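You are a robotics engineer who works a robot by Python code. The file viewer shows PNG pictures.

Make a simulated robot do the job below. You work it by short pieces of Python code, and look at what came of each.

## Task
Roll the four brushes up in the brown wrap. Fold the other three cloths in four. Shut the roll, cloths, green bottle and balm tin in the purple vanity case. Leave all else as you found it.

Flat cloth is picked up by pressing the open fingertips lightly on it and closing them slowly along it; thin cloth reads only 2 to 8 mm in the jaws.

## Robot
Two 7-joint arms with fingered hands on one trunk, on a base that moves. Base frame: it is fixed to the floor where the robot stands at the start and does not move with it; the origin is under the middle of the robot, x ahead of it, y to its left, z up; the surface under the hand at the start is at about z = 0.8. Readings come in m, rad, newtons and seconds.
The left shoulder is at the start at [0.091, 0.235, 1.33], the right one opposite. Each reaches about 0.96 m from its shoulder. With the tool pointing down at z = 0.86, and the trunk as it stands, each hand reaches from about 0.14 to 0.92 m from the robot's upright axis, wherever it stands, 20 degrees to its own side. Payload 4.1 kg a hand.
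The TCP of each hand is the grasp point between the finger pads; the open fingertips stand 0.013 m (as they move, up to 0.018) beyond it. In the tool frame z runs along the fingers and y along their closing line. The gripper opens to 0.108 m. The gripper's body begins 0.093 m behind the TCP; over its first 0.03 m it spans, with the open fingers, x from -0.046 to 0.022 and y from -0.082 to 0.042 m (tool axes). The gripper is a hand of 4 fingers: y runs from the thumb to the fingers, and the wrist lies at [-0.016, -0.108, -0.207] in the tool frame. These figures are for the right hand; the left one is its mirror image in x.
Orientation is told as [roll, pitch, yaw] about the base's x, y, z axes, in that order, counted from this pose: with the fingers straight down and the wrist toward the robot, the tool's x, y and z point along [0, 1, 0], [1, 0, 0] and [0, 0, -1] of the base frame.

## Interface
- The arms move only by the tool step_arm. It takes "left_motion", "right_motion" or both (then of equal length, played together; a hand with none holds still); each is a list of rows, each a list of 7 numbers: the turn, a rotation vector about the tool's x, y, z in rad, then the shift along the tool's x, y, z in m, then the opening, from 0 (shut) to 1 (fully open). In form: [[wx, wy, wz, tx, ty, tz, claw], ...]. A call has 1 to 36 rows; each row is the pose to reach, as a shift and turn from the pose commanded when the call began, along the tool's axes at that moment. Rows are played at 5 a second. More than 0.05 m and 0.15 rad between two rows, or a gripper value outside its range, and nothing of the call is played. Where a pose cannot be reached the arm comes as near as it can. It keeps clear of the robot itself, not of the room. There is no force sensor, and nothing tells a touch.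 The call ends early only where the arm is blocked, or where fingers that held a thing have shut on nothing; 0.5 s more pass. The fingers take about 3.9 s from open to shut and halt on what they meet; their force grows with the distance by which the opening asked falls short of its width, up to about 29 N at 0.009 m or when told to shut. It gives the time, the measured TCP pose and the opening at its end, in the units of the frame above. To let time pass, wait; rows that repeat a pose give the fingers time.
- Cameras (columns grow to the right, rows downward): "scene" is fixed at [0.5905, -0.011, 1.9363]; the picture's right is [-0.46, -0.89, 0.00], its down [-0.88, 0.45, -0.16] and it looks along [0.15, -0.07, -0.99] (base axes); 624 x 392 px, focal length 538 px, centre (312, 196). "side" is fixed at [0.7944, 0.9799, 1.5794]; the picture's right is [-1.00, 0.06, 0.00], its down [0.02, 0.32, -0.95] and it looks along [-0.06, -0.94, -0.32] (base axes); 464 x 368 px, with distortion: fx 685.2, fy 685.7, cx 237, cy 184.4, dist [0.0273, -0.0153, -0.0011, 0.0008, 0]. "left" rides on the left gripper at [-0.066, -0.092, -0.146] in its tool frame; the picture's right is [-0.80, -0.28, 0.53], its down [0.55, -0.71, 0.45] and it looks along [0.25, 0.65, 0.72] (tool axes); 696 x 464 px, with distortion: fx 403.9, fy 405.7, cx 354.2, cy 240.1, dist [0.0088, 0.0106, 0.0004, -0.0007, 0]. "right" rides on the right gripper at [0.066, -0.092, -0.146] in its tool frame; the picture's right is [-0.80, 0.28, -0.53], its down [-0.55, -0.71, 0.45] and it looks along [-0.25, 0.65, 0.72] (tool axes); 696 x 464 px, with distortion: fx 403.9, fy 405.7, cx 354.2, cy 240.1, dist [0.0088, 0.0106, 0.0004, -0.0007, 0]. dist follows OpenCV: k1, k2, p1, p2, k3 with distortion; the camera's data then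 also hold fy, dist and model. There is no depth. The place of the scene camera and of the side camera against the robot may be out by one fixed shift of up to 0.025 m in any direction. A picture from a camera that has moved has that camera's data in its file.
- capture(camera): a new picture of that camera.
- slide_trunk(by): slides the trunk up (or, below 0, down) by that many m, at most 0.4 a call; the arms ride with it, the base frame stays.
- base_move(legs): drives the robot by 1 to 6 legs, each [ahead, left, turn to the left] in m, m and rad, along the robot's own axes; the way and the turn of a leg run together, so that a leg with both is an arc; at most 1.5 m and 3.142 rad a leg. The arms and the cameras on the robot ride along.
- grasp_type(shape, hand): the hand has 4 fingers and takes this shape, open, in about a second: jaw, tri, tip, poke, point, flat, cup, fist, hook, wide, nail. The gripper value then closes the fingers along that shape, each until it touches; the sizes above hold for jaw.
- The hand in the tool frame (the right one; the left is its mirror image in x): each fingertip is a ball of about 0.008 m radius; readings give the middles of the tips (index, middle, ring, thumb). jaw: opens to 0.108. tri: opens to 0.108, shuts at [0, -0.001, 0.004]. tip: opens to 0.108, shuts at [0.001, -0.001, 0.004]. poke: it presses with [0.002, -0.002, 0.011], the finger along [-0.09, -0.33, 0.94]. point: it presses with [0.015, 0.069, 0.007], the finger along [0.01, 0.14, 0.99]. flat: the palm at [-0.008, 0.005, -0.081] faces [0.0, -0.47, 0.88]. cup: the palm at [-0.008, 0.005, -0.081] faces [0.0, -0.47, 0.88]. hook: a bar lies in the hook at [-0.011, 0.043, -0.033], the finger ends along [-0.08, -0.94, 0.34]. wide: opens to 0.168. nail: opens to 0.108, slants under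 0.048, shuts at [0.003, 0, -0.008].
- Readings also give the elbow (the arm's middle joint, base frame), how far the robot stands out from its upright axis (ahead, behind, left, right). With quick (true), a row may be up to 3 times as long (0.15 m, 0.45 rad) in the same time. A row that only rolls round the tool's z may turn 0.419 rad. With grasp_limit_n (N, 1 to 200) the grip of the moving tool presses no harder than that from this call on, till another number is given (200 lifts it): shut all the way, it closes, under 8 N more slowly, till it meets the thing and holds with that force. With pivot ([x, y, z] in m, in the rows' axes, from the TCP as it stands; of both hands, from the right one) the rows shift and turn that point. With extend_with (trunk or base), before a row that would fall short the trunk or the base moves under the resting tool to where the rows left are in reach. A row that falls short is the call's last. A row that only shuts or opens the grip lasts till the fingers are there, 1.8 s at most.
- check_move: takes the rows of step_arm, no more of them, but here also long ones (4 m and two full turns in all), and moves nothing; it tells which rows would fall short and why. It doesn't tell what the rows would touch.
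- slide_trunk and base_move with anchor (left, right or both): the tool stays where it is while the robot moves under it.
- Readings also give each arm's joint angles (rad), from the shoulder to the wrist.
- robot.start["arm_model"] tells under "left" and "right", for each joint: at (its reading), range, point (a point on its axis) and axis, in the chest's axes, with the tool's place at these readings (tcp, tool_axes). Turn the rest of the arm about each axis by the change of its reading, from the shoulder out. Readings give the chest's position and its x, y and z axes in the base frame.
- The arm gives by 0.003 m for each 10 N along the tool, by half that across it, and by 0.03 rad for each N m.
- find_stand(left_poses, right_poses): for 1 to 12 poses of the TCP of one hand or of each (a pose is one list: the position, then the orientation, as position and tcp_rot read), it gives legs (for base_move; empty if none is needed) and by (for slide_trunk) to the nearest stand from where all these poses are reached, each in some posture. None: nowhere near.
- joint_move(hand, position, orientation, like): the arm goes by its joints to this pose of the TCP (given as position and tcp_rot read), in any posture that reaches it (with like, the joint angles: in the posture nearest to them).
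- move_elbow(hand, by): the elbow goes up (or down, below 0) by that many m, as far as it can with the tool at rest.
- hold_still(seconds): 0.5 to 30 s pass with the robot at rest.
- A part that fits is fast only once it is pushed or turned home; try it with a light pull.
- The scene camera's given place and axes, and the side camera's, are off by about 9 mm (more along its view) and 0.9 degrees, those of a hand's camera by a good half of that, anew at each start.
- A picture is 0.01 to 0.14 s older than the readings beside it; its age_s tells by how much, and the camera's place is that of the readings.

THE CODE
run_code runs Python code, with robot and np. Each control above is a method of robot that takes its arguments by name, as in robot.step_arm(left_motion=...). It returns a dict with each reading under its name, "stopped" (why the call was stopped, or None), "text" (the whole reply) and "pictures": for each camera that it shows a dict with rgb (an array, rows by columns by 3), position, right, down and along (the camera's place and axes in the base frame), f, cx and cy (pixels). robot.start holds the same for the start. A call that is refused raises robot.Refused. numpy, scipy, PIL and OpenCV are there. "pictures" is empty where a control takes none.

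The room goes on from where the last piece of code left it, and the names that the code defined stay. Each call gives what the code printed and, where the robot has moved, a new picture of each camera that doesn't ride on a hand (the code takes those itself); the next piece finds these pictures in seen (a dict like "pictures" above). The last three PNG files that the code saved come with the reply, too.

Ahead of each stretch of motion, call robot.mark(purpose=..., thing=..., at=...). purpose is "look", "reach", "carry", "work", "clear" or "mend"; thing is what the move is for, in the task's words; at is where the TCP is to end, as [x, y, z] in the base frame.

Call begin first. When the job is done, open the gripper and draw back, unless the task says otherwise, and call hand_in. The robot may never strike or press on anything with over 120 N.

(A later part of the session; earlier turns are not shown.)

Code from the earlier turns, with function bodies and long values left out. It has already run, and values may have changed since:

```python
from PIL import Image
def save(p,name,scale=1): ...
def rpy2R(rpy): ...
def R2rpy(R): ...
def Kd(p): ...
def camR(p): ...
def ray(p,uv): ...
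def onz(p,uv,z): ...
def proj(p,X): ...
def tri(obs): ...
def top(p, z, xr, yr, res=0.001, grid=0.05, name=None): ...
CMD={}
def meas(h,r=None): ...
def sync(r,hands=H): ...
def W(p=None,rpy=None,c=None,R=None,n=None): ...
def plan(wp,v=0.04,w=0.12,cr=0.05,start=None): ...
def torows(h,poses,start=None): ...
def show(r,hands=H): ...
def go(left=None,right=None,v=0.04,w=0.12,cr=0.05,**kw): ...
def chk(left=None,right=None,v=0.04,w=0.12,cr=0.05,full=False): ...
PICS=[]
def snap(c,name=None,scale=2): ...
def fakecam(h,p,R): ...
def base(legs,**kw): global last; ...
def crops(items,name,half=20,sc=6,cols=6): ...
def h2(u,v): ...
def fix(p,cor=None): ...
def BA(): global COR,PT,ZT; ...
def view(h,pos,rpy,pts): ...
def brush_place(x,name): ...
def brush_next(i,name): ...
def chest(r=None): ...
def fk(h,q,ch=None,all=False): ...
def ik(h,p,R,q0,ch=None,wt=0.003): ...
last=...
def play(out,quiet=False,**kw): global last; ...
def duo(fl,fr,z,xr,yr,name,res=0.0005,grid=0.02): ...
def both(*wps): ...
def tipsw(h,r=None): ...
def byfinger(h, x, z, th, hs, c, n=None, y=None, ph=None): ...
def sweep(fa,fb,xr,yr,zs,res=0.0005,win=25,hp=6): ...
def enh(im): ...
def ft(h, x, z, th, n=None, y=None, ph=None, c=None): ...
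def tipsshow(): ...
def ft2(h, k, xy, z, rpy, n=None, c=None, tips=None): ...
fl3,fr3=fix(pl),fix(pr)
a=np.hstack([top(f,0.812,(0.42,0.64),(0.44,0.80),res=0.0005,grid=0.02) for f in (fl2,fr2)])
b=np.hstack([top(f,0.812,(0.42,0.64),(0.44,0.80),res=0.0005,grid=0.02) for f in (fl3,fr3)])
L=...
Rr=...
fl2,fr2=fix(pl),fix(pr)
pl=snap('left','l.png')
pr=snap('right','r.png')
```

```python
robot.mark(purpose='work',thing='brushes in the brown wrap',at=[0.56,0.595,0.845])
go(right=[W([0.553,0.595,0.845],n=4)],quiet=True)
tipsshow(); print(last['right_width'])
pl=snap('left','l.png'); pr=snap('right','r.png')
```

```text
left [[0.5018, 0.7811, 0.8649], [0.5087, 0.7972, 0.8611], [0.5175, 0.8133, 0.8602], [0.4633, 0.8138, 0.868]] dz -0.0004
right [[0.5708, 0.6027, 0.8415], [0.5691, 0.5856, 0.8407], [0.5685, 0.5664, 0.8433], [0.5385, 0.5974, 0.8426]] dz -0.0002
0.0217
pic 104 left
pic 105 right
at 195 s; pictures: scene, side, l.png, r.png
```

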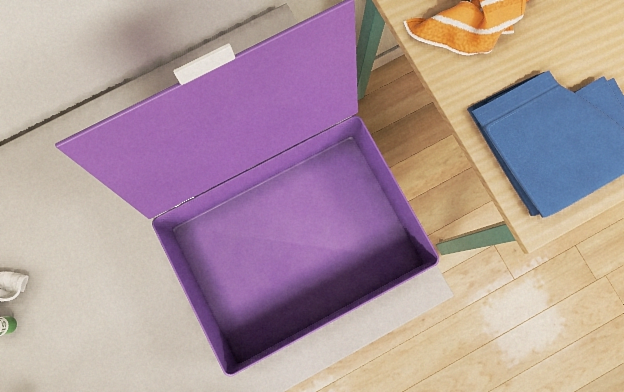

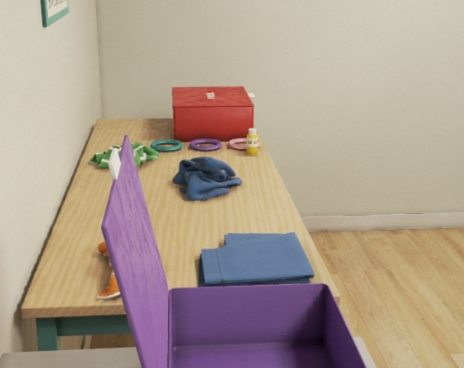

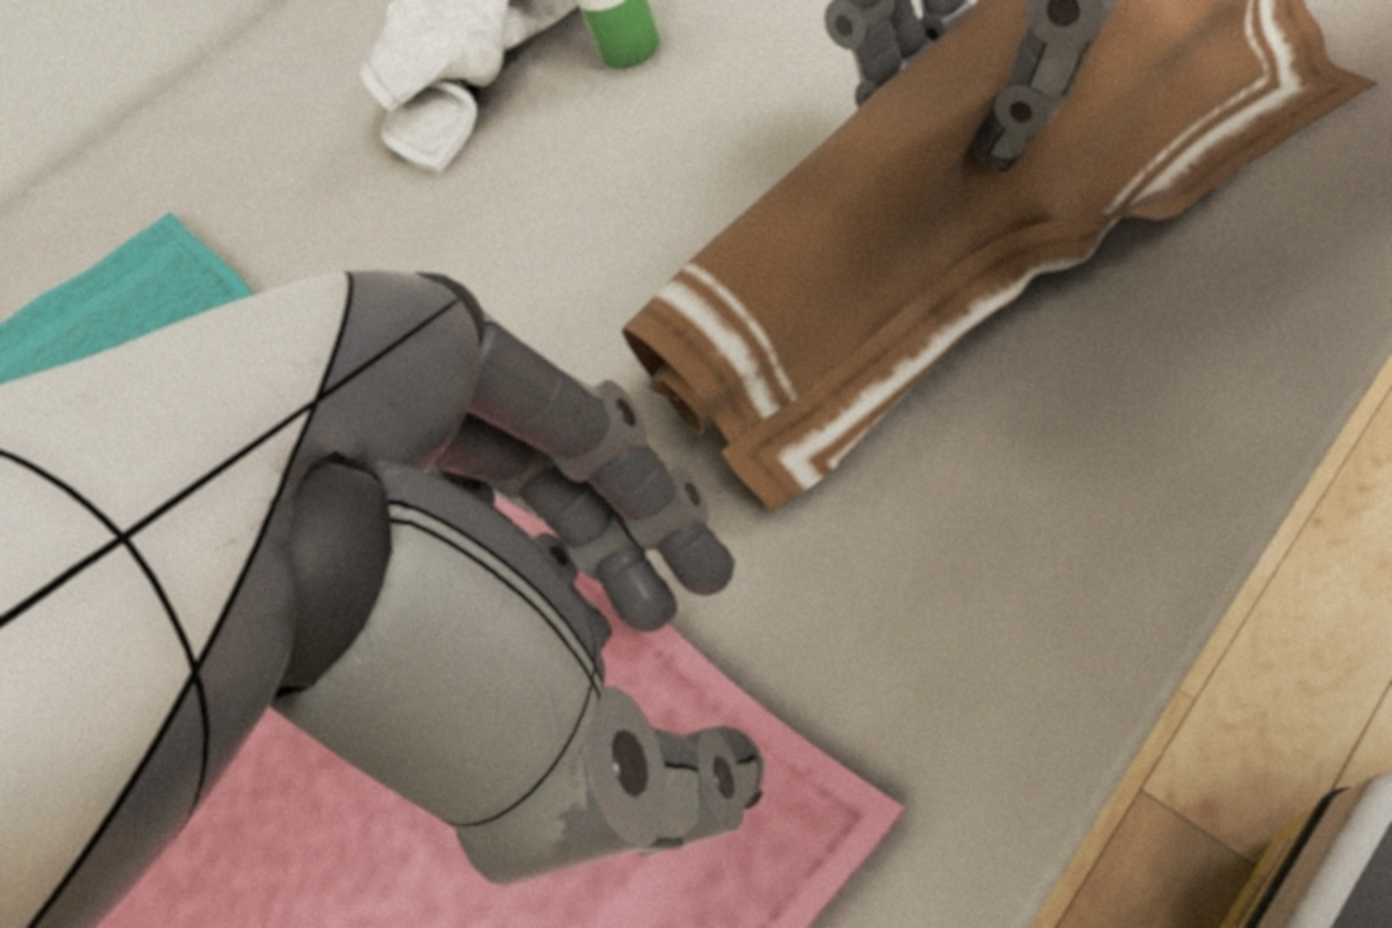

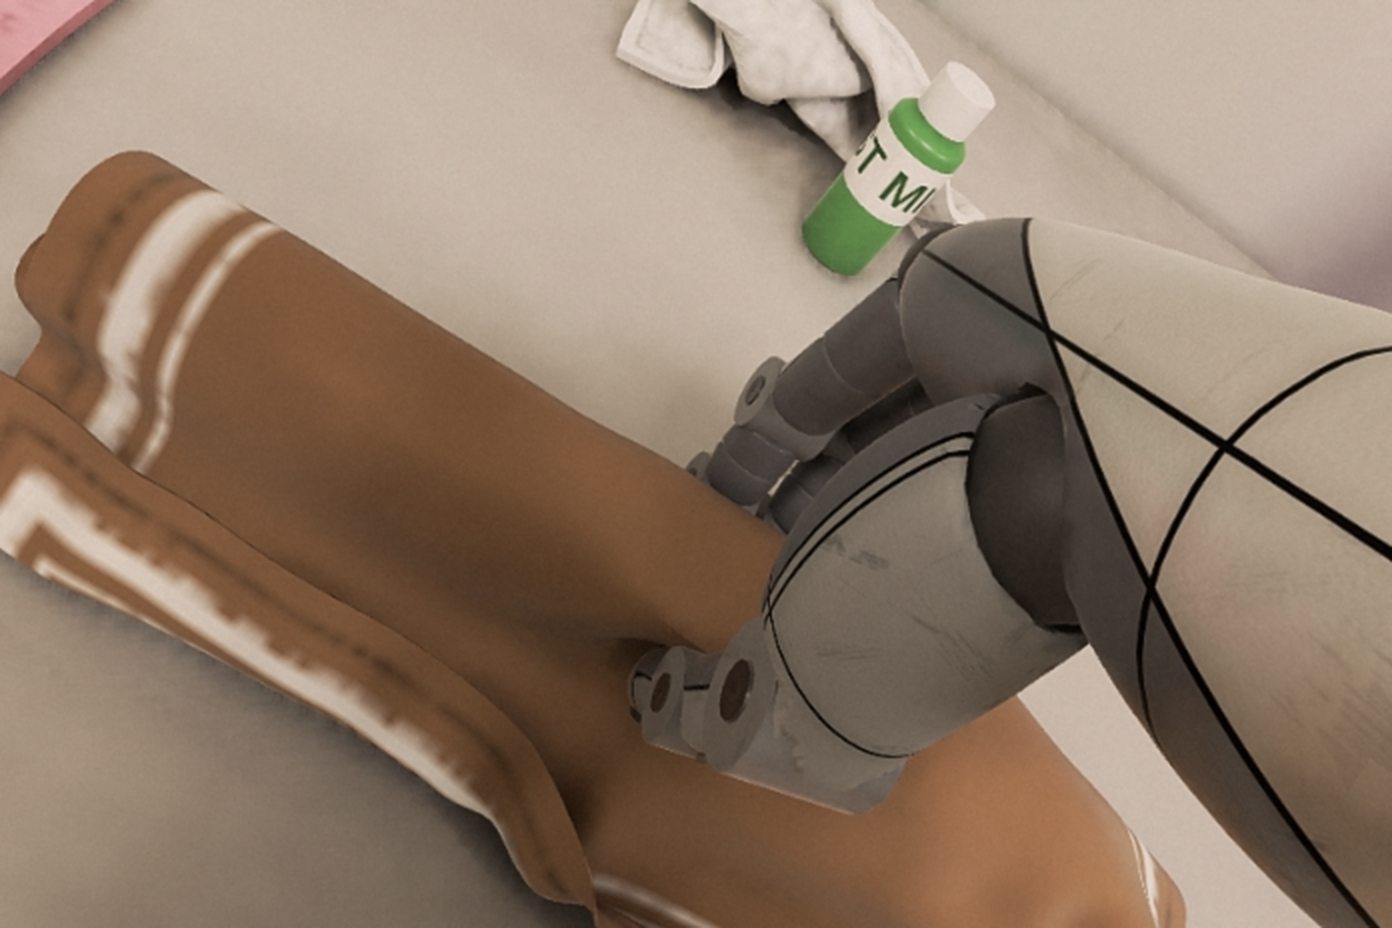

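```python
robot.mark(purpose='work',thing='brushes in the brown wrap',at=[0.60,0.595,0.91])
go(right=[W([0.562,0.595,0.865],c=0.05,n=3),W([0.60,0.595,0.915],c=0.03,n=5)],quiet=True)
tipsshow(); print(last['right_width'])
pl=snap('left','l.png'); pr=snap('right','r.png')
```

```text
left [[0.5017, 0.781, 0.8649], [0.5086, 0.7971, 0.8611], [0.5174, 0.8132, 0.8602], [0.4632, 0.8137, 0.868]] dz -0.0004
right [[0.6165, 0.6041, 0.9115], [0.6137, 0.5852, 0.9117], [0.6145, 0.5668, 0.9147], [0.5852, 0.5973, 0.9122]] dz -0.0
0.0167
pic 106 left
pic 107 right
at 198 s; pictures: scene, side, l.png, r.png
```

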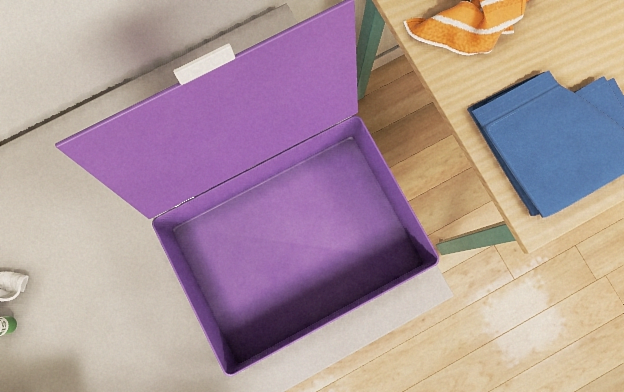

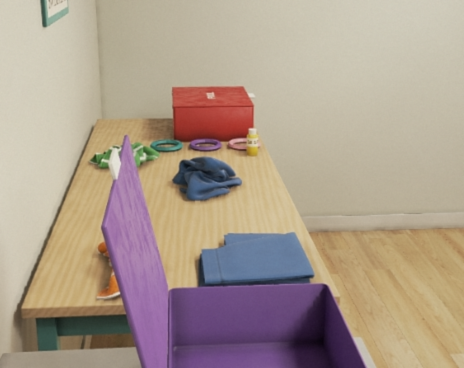

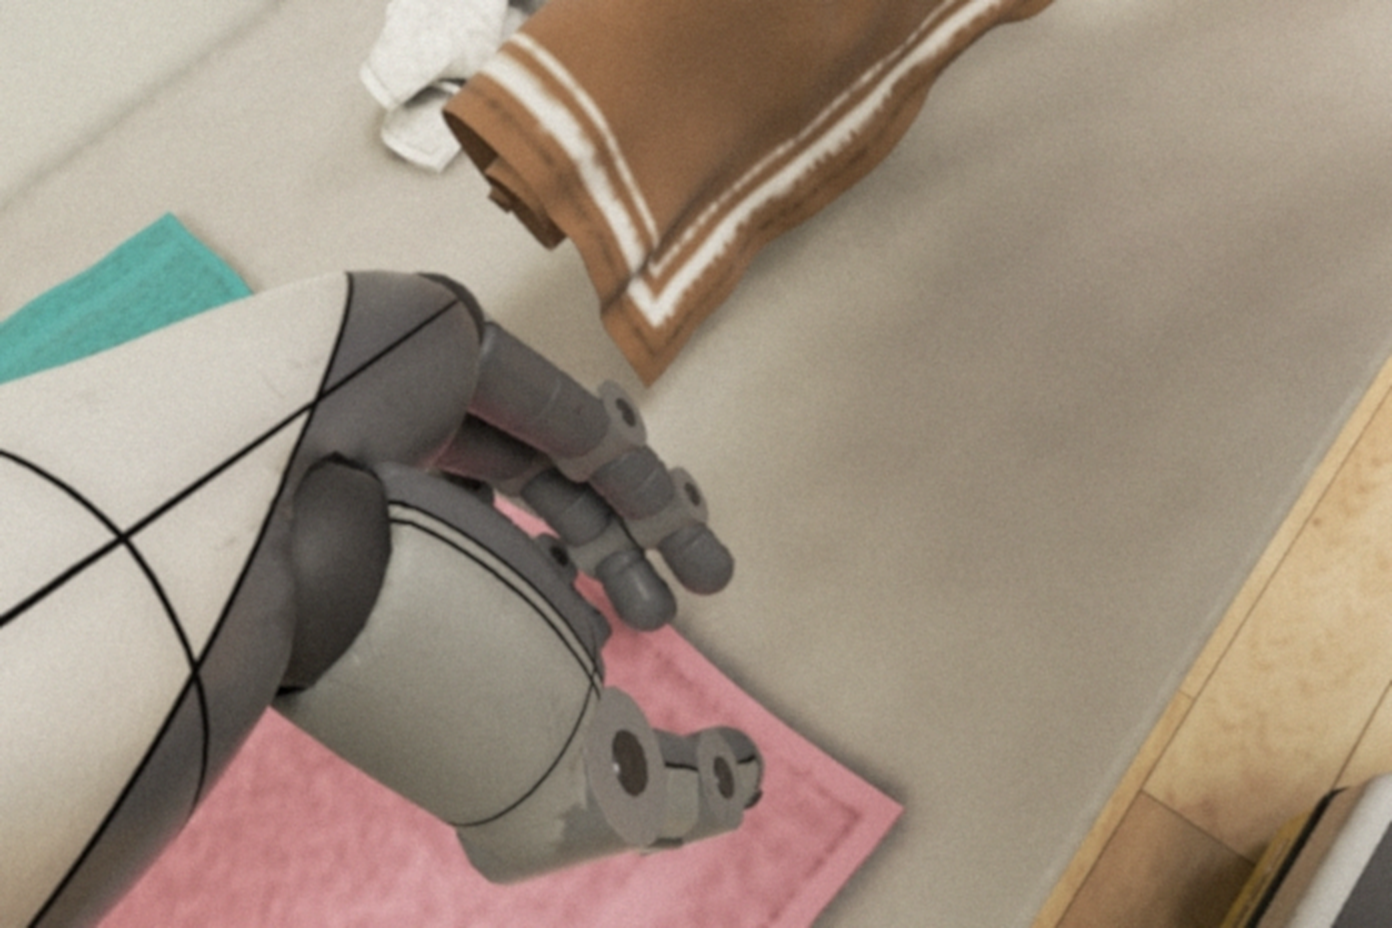

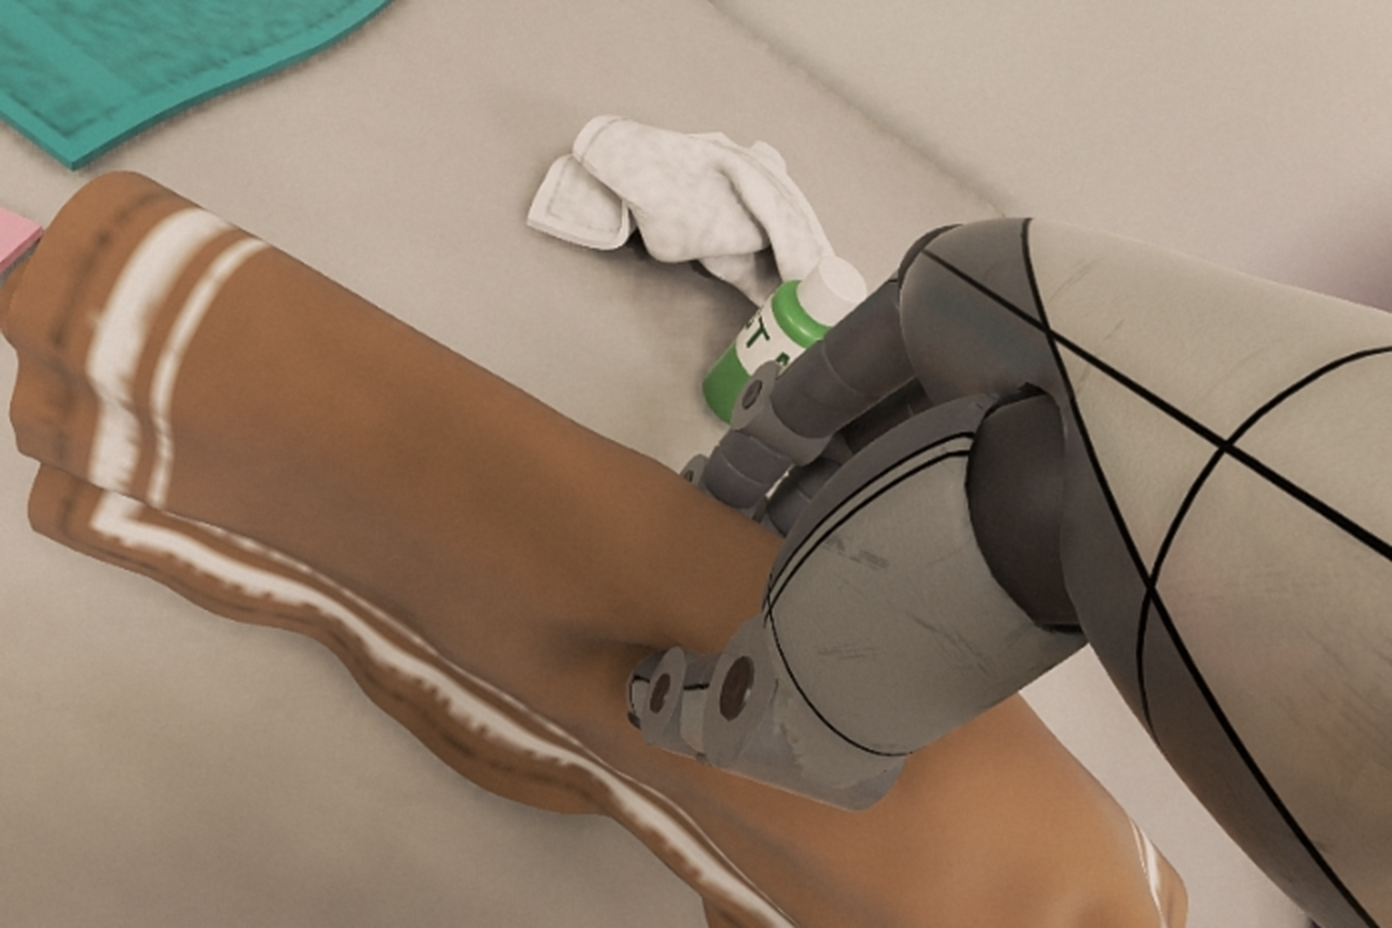

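```python
fl2,fr2=fix(pl),fix(pr)
print('corner',tri([(fl2,h2(648,385)),(fr2,h2(35,530))]))
print('stripe',tri([(fl2,h2(655,325)),(fr2,h2(92,527))]))
print('crease',tri([(fl2,h2(603,315)),(fr2,h2(40,463))]))
print('wave1',tri([(fl2,h2(765,243)),(fr2,h2(320,637))]))
print('wave2',tri([(fl2,h2(925,100)),(fr2,h2(607,815))]))
# end of the roll on the plane y=const
def ony(p,uv,y):
    v=ray(p,uv)[0];o=np.array(p['position']);return o+v*(y-o[1])/v[1]
for uv in [(445,110),(480,75),(510,150),(555,247),(490,197),(570,235),(465,155)]:
    print(uv,ony(fl2,h2(*uv),0.745).round(3))
```

```text
corner (array([0.5913, 0.7374, 0.8272]), [0.0032362216209568585, 0.003236221620956902])
stripe (array([0.592 , 0.7234, 0.8444]), [0.0022083674983412634, 0.0022083674983411155])
crease (array([0.5959, 0.7361, 0.8595]), [0.0011331760081317174, 0.0011331760081317729])
wave1 (array([0.5939, 0.6667, 0.8322]), [0.0022424710689943725, 0.002242471068994484])
wave2 (array([0.5836, 0.5752, 0.8321]), [0.0017687284736659864, 0.001768728473665877])
(445, 110) [0.598 0.745 0.94 ]
(480, 75) [0.568 0.745 0.956]
(510, 150) [0.573 0.745 0.936]
(555, 247) [0.578 0.745 0.904]
(490, 197) [0.603 0.745 0.912]
(570, 235) [0.565 0.745 0.914]
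(465, 155) [0.603 0.745 0.926]
at 198 s; pictures: none, as the robot has not moved
```

```python
robot.mark(purpose='work',thing='brushes in the brown wrap',at=[0.505,0.39,0.828])
Rr=[W([0.62,0.50,0.918],[0.06,0,-0.03],n=4),W([0.622,0.41,0.905],[0.06,0,0],n=4),W([0.585,0.392,0.878],[0.06,0.03,0],n=3),W([0.545,0.39,0.850],[0.06,0.18,0],n=3),W([0.505,0.39,0.828],[0.06,0.42,0],n=4)]
r=chk(right=Rr)
go(right=Rr,quiet=True)
tipsshow(); print(last['right_width'])
pl=snap('left','l.png'); pr=snap('right','r.png')
```

```text
18 rows: every row is in reach
right fingertips at the last pose, as now bent (base frame): [[0.518, 0.399, 0.819], [0.517, 0.38, 0.819], [0.52, 0.362, 0.821], [0.49, 0.39, 0.832]]
left [[0.5018, 0.7806, 0.8649], [0.5087, 0.7967, 0.8611], [0.5176, 0.8128, 0.8603], [0.4633, 0.8133, 0.868]] dz -0.0004
right [[0.5174, 0.3995, 0.8198], [0.5167, 0.3815, 0.8185], [0.5214, 0.3625, 0.8199], [0.4897, 0.3897, 0.8318]] dz 0.0004
0.0152
pic 108 left
pic 109 right
at 202 s; pictures: scene, side, l.png, r.png
```

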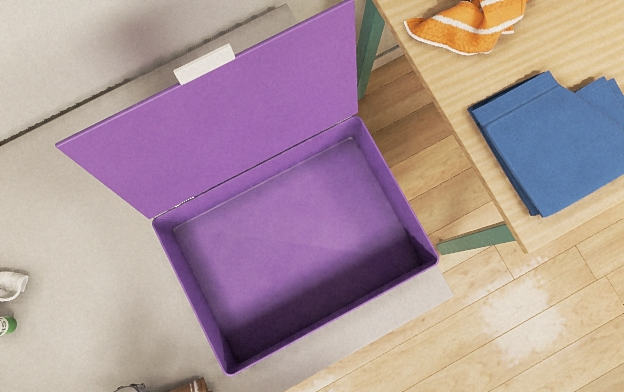

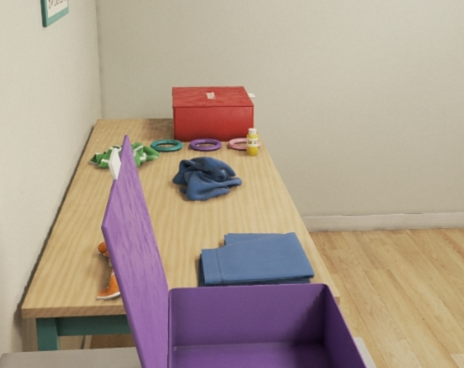

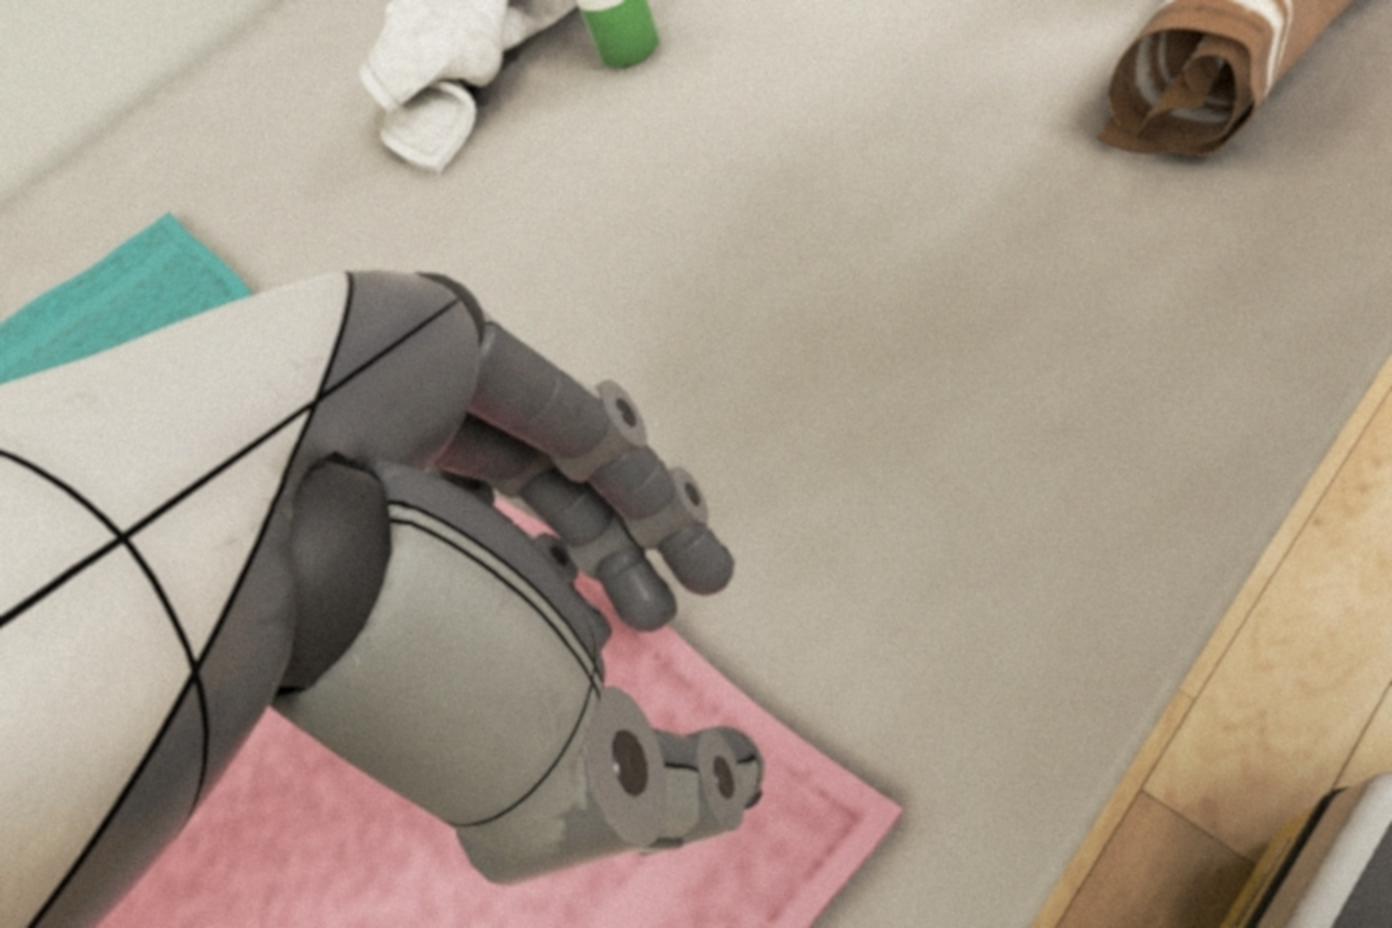

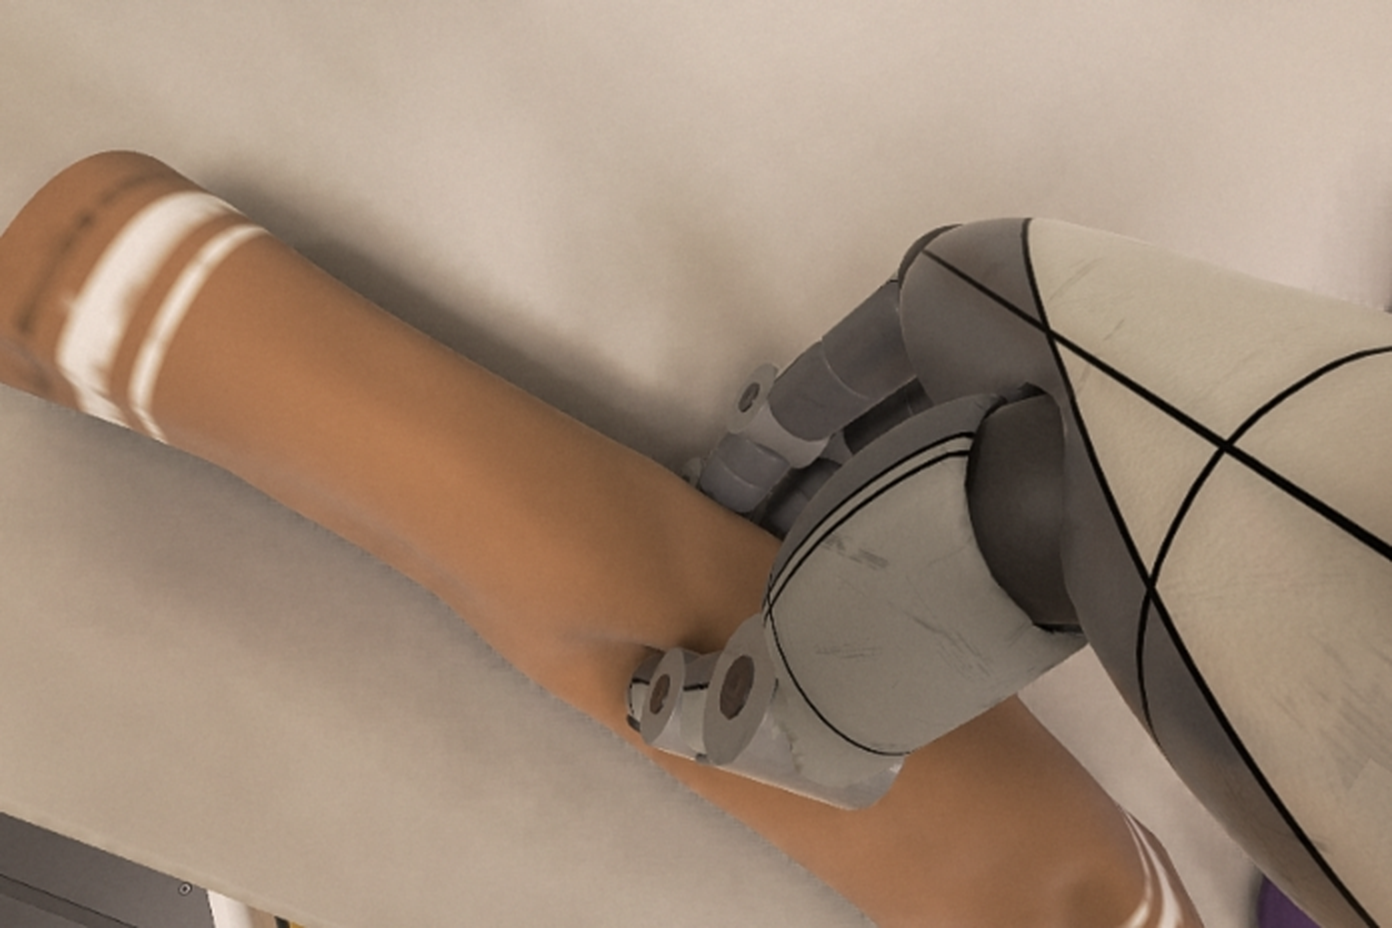

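```python
robot.mark(purpose='clear',thing='the roll',at=[0.55,0.40,0.89])
Rr=[W([0.505,0.39,0.826],c=0.14,n=2),W([0.517,0.39,0.829],[0.06,0.38,0],c=0.45,n=8),W([0.528,0.39,0.832],[0.06,0.33,0],c=0.70,n=5),W([0.54,0.395,0.885],[0.06,0.2,0],c=0.70,n=4)]
go(right=Rr,quiet=True,grasp_limit_n=200)
tipsshow(); print(last['right_width'])
pl=snap('left','l.png'); pr=snap('right','r.png')
fl2,fr2=fix(pl),fix(pr)
duo(fl2,fr2,0.815,(0.42,0.64),(0.22,0.58),'e.png')
```

```text
left [[0.5017, 0.7807, 0.8649], [0.5086, 0.7968, 0.8611], [0.5174, 0.8129, 0.8602], [0.4632, 0.8134, 0.868]] dz -0.0004
right [[0.583, 0.4042, 0.8724], [0.5831, 0.3862, 0.8709], [0.5842, 0.3674, 0.8737], [0.4949, 0.39, 0.8919]] dz -0.0001
0.0741
pic 110 left
pic 111 right
at 207 s; pictures: scene, side, l.png, r.png, e.png
```

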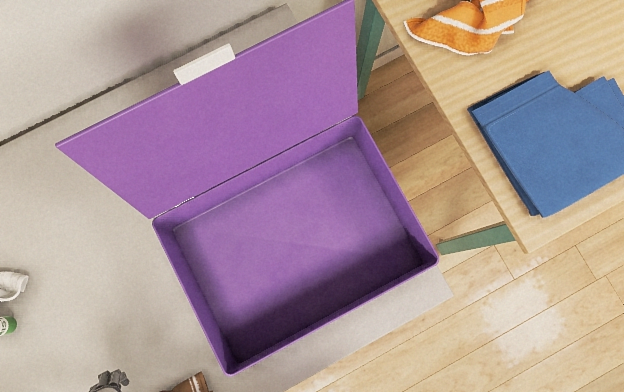

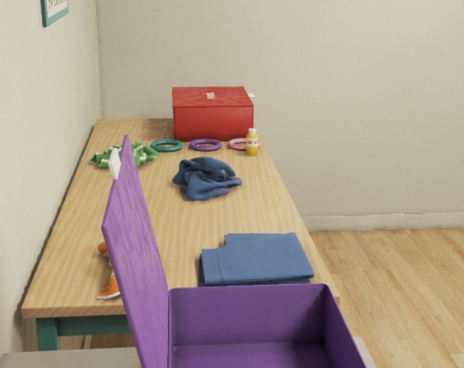

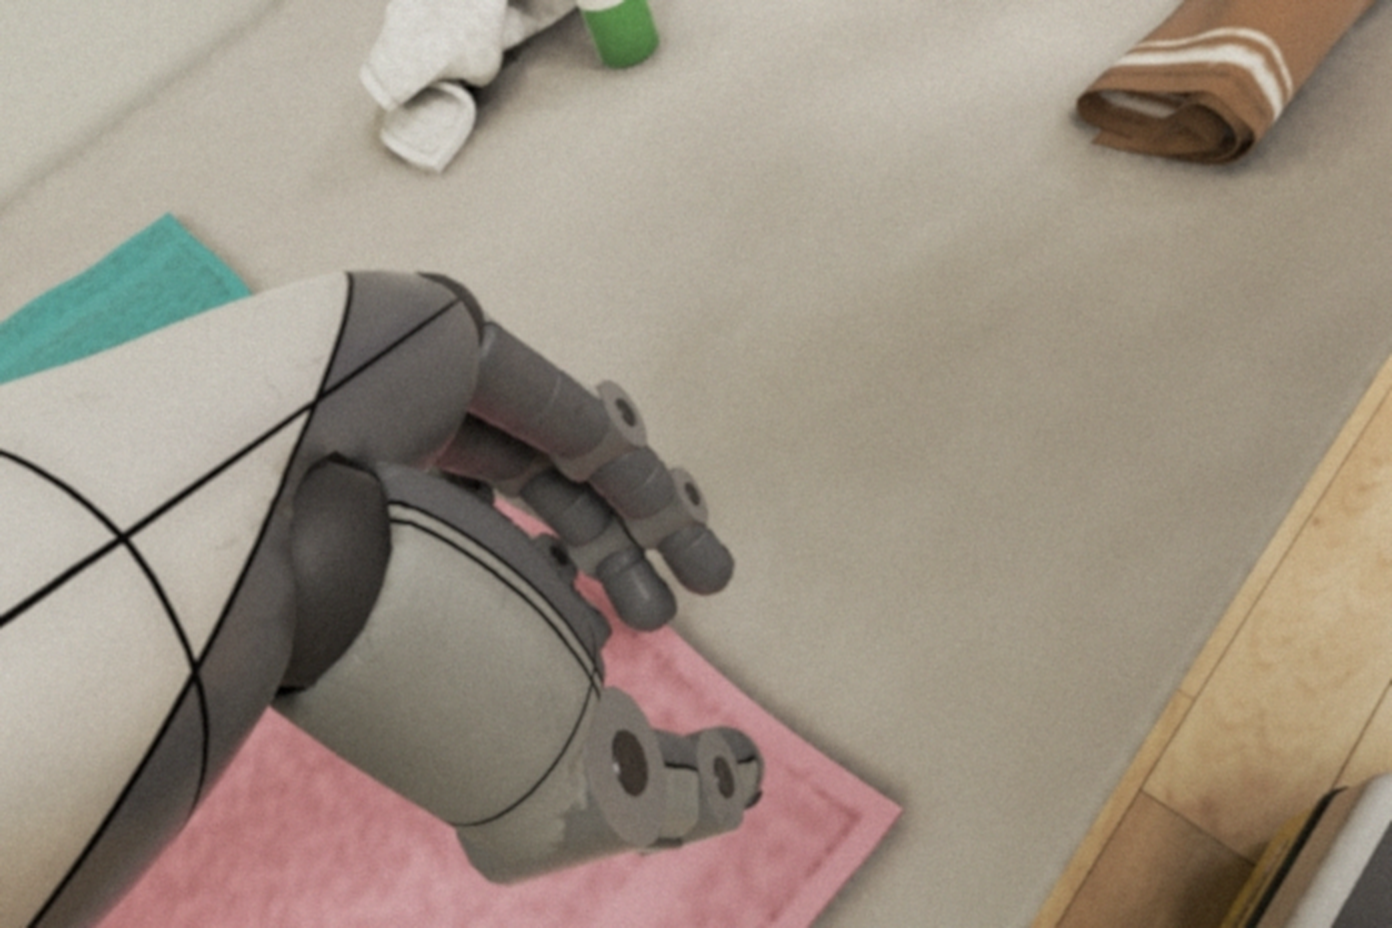

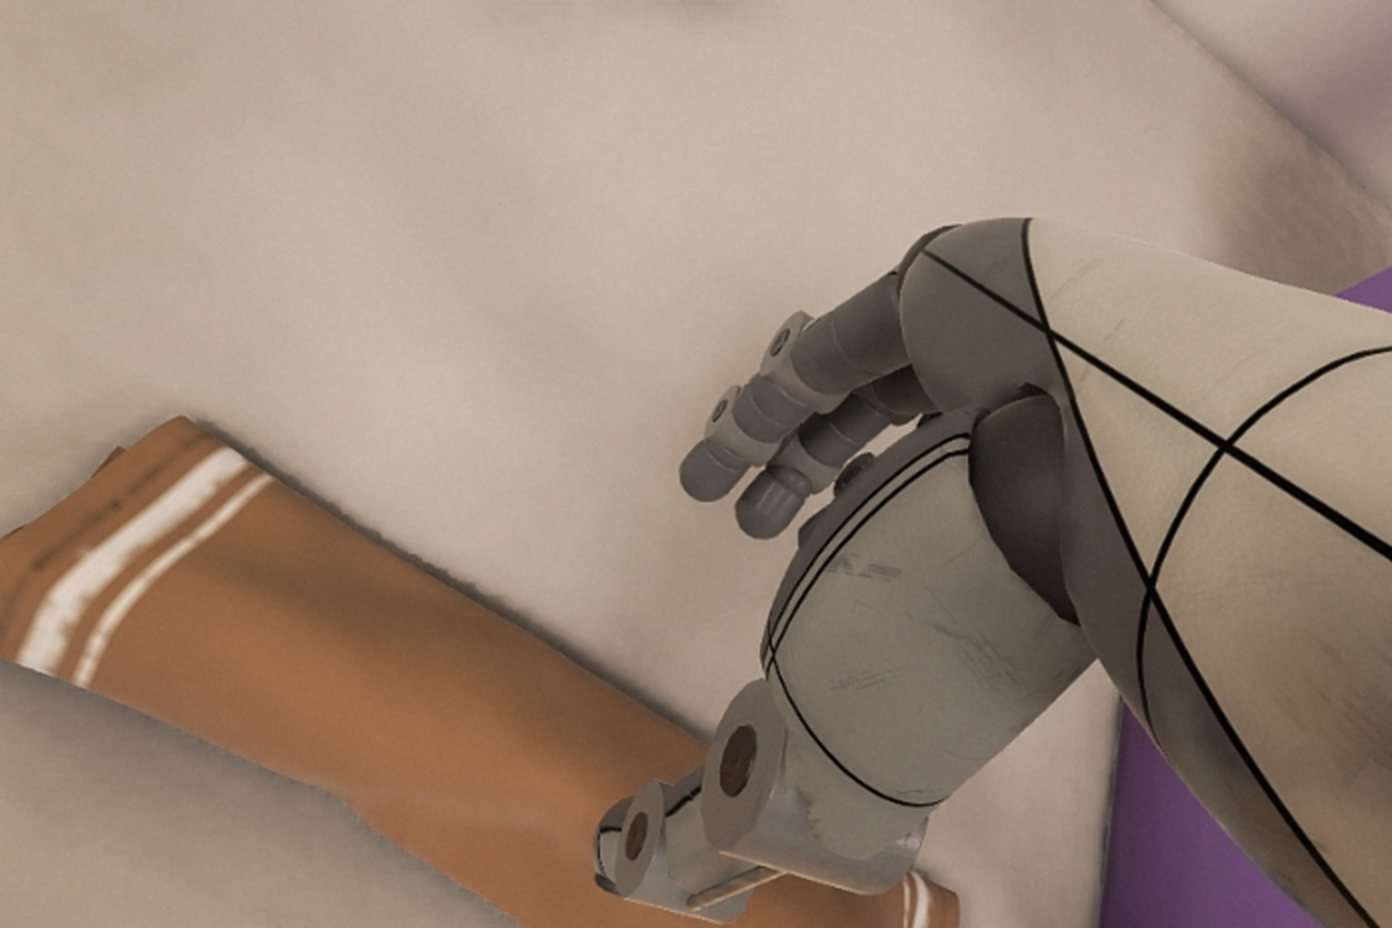

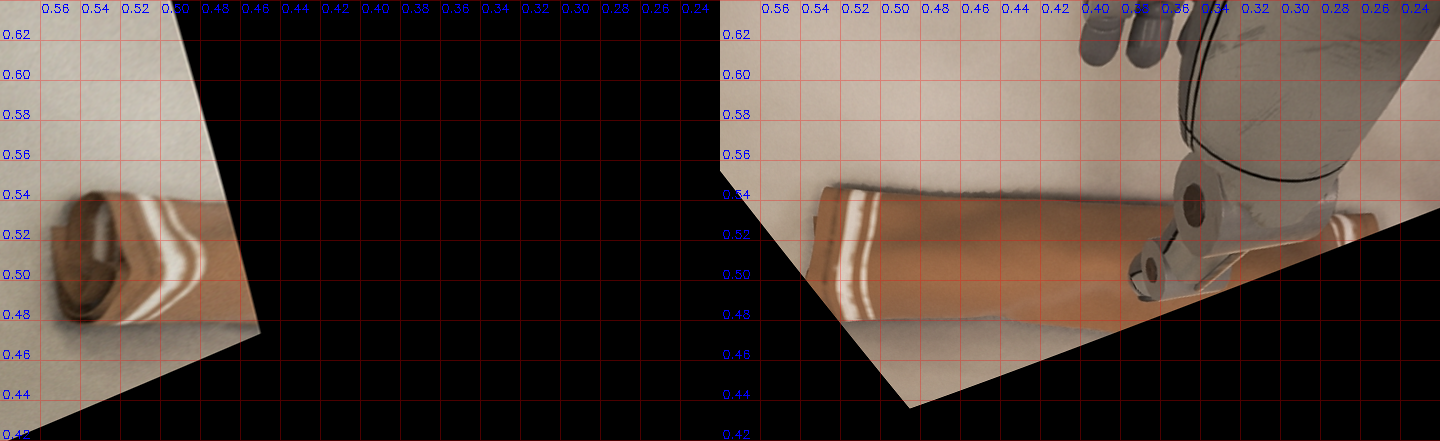

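```python
print(last['stands out'], last['left_elbow'], last['right_elbow'])
robot.mark(purpose='reach',thing='pink cloth',at=[0.60,0.70,0.885])
r=base([[0.06,0.31,-0.005]])
print(r['text'])
pl=snap('left','l.png'); pr=snap('right','r.png')
```

```text
[0.62, 0.29, 0.64, 0.56] [0.254, 1.151, 1.226] [0.255, 0.107, 1.07]
left p [0.5453 1.0998 0.869 ] rpy [-0.269, 0.1, -0.503] w 0.0327 | err [0. 0. 0.] 0.000 elbow [0.3151, 1.448, 1.226] q [0.735, 1.227, -1.463, 2.133, 0.579, -0.539, 1.075]
right p [0.6013 0.6939 0.8856] rpy [0.058, 0.204, 0.004] w 0.0741 | err [0. 0. 0.] 0.000 elbow [0.317, 0.404, 1.07] q [0.463, 0.777, -0.88, 2.096, 0.468, -1.445, 1.152]
t 209.2 stopped None base [0.063, 0.8775, 0.008] chest [0.0642, 0.8811, 1.314]
time: 209.2
left_position: [0.5453, 1.0998, 0.869]
left_tcp_rot: [-0.269, 0.1, -0.503]
left_width: 0.0327
left_shape: jaw
left_fingertips: [[-0.0086, 0.0245, 0.0048], [0.0093, 0.0233, 0.0038], [0.0272, 0.0235, -0.0003], [0.0019, -0.025, 0.0037]]
left_joint angles: [0.735, 1.227, -1.463, 2.133, 0.579, -0.539, 1.075]
left_elbow: [0.3151, 1.448, 1.226]
right_position: [0.6013, 0.6939, 0.8856]
right_tcp_rot: [0.058, 0.204, 0.004]
right_width: 0.0741
right_shape: jaw
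right_fingertips: [[0.0089, 0.0447, 0.0041], [-0.0092, 0.0451, 0.0045], [-0.0278, 0.0456, 0.0005], [-0.005, -0.0455, 0.0019]]
right_joint angles: [0.463, 0.777, -0.88, 2.096, 0.468, -1.445, 1.152]
right_elbow: [0.317, 0.404, 1.07]
trunk travel left (down, up): [-0.821, 0.119]
robot x, y, heading: [0.063, 0.8775, 0.008]
stands out: [0.62, 0.29, 0.65, 0.55]
chest position: [0.0642, 0.8811, 1.314]
chest axes: [[1.0, 0.0053, -0.0034], [-0.0053, 1.0, -0.0014], [0.0034, 0.0014, 1.0]]
pic 112 left
pic 113 right
at 209 s; pictures: scene, side, l.png, r.png
```

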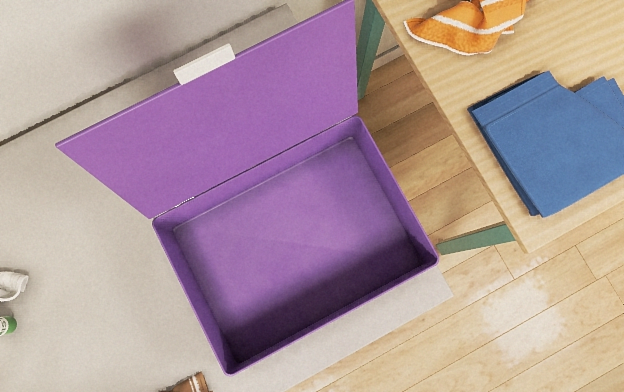

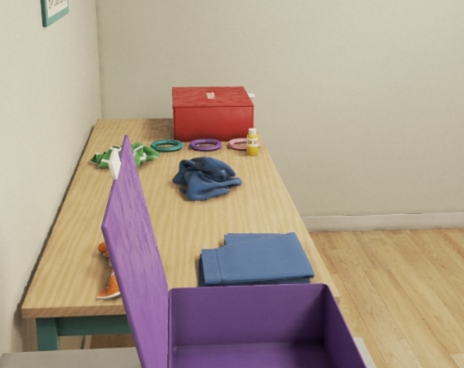

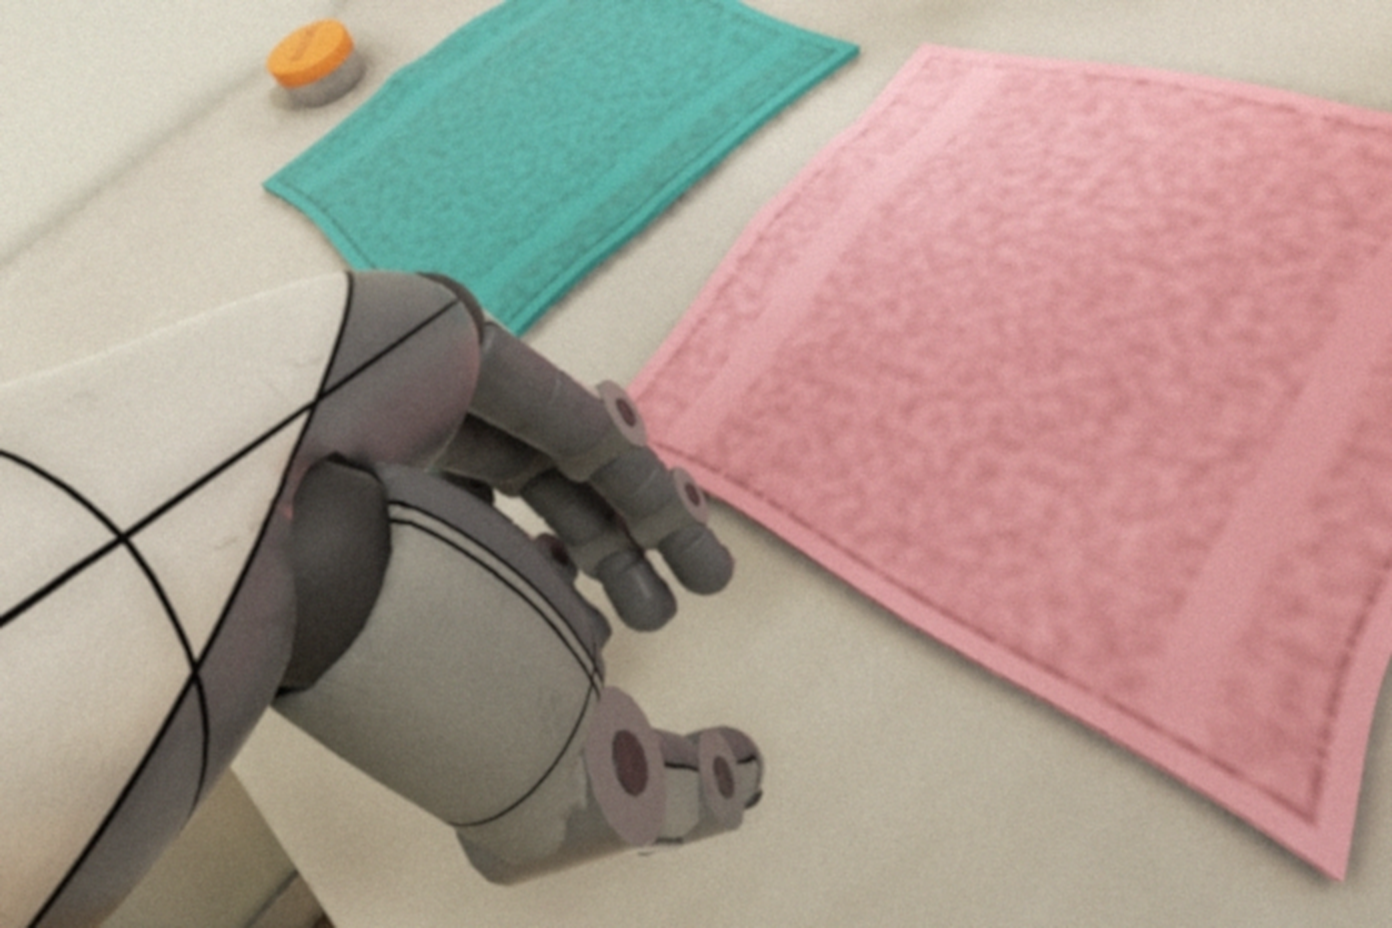

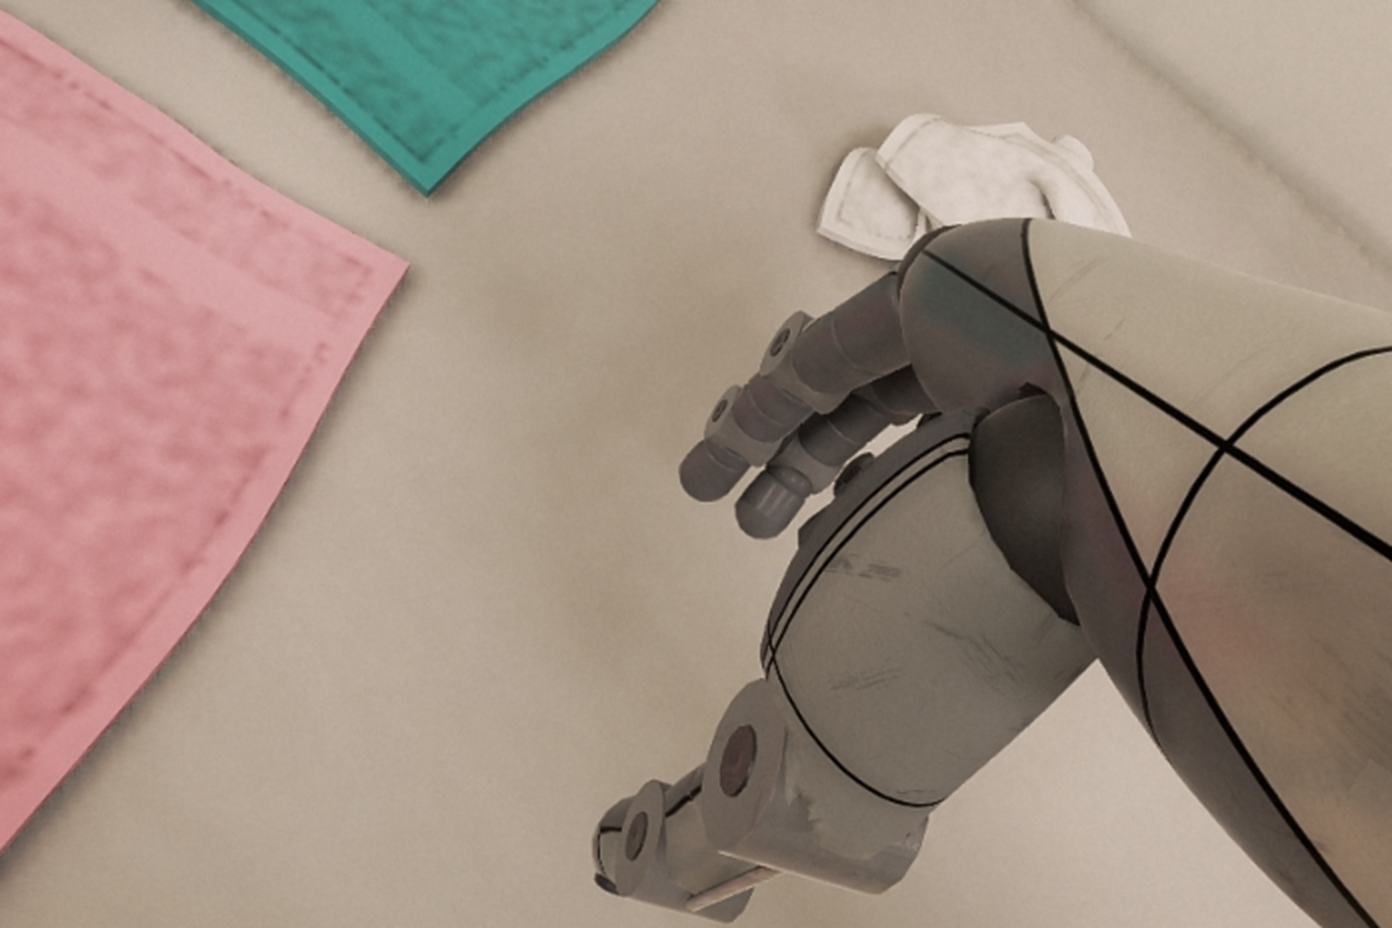

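```python
fl2,fr2=fix(pl),fix(pr)
print('far right',tri([(fl2,h2(922,44)),(fr2,h2(408,264))]))
print('teal near right',tri([(fl2,h2(858,46)),(fr2,h2(428,190))]))
for z in (0.803,):
    print('near left',onz(fl2,h2(1342,880),z),'far right',onz(fr2,h2(408,264),z),onz(fl2,h2(922,44),z))
print('near right (pic 100)',onz(fix(PICS[100]),h2(902,806),0.803),onz(fix(PICS[91]),h2(422,484),0.803))
duo(fl2,fr2,0.803,(0.40,1.08),(0.74,1.12),'e.png',res=0.0006,grid=0.05)
```

```text
far right (array([0.6922, 0.8105, 0.8046]), [5.233259462876451e-05, 5.233259462876719e-05])
teal near right (array([0.7219, 0.821 , 0.8044]), [0.000305609024224623, 0.0003056090242245837])
near left [0.4192 1.0386 0.803 ] far right [0.6932 0.8109 0.803 ] [0.6937 0.8085 0.803 ]
near right (pic 100) [0.4408 0.7896 0.803 ] [0.4413 0.7903 0.803 ]
at 209 s; pictures: e.png
```

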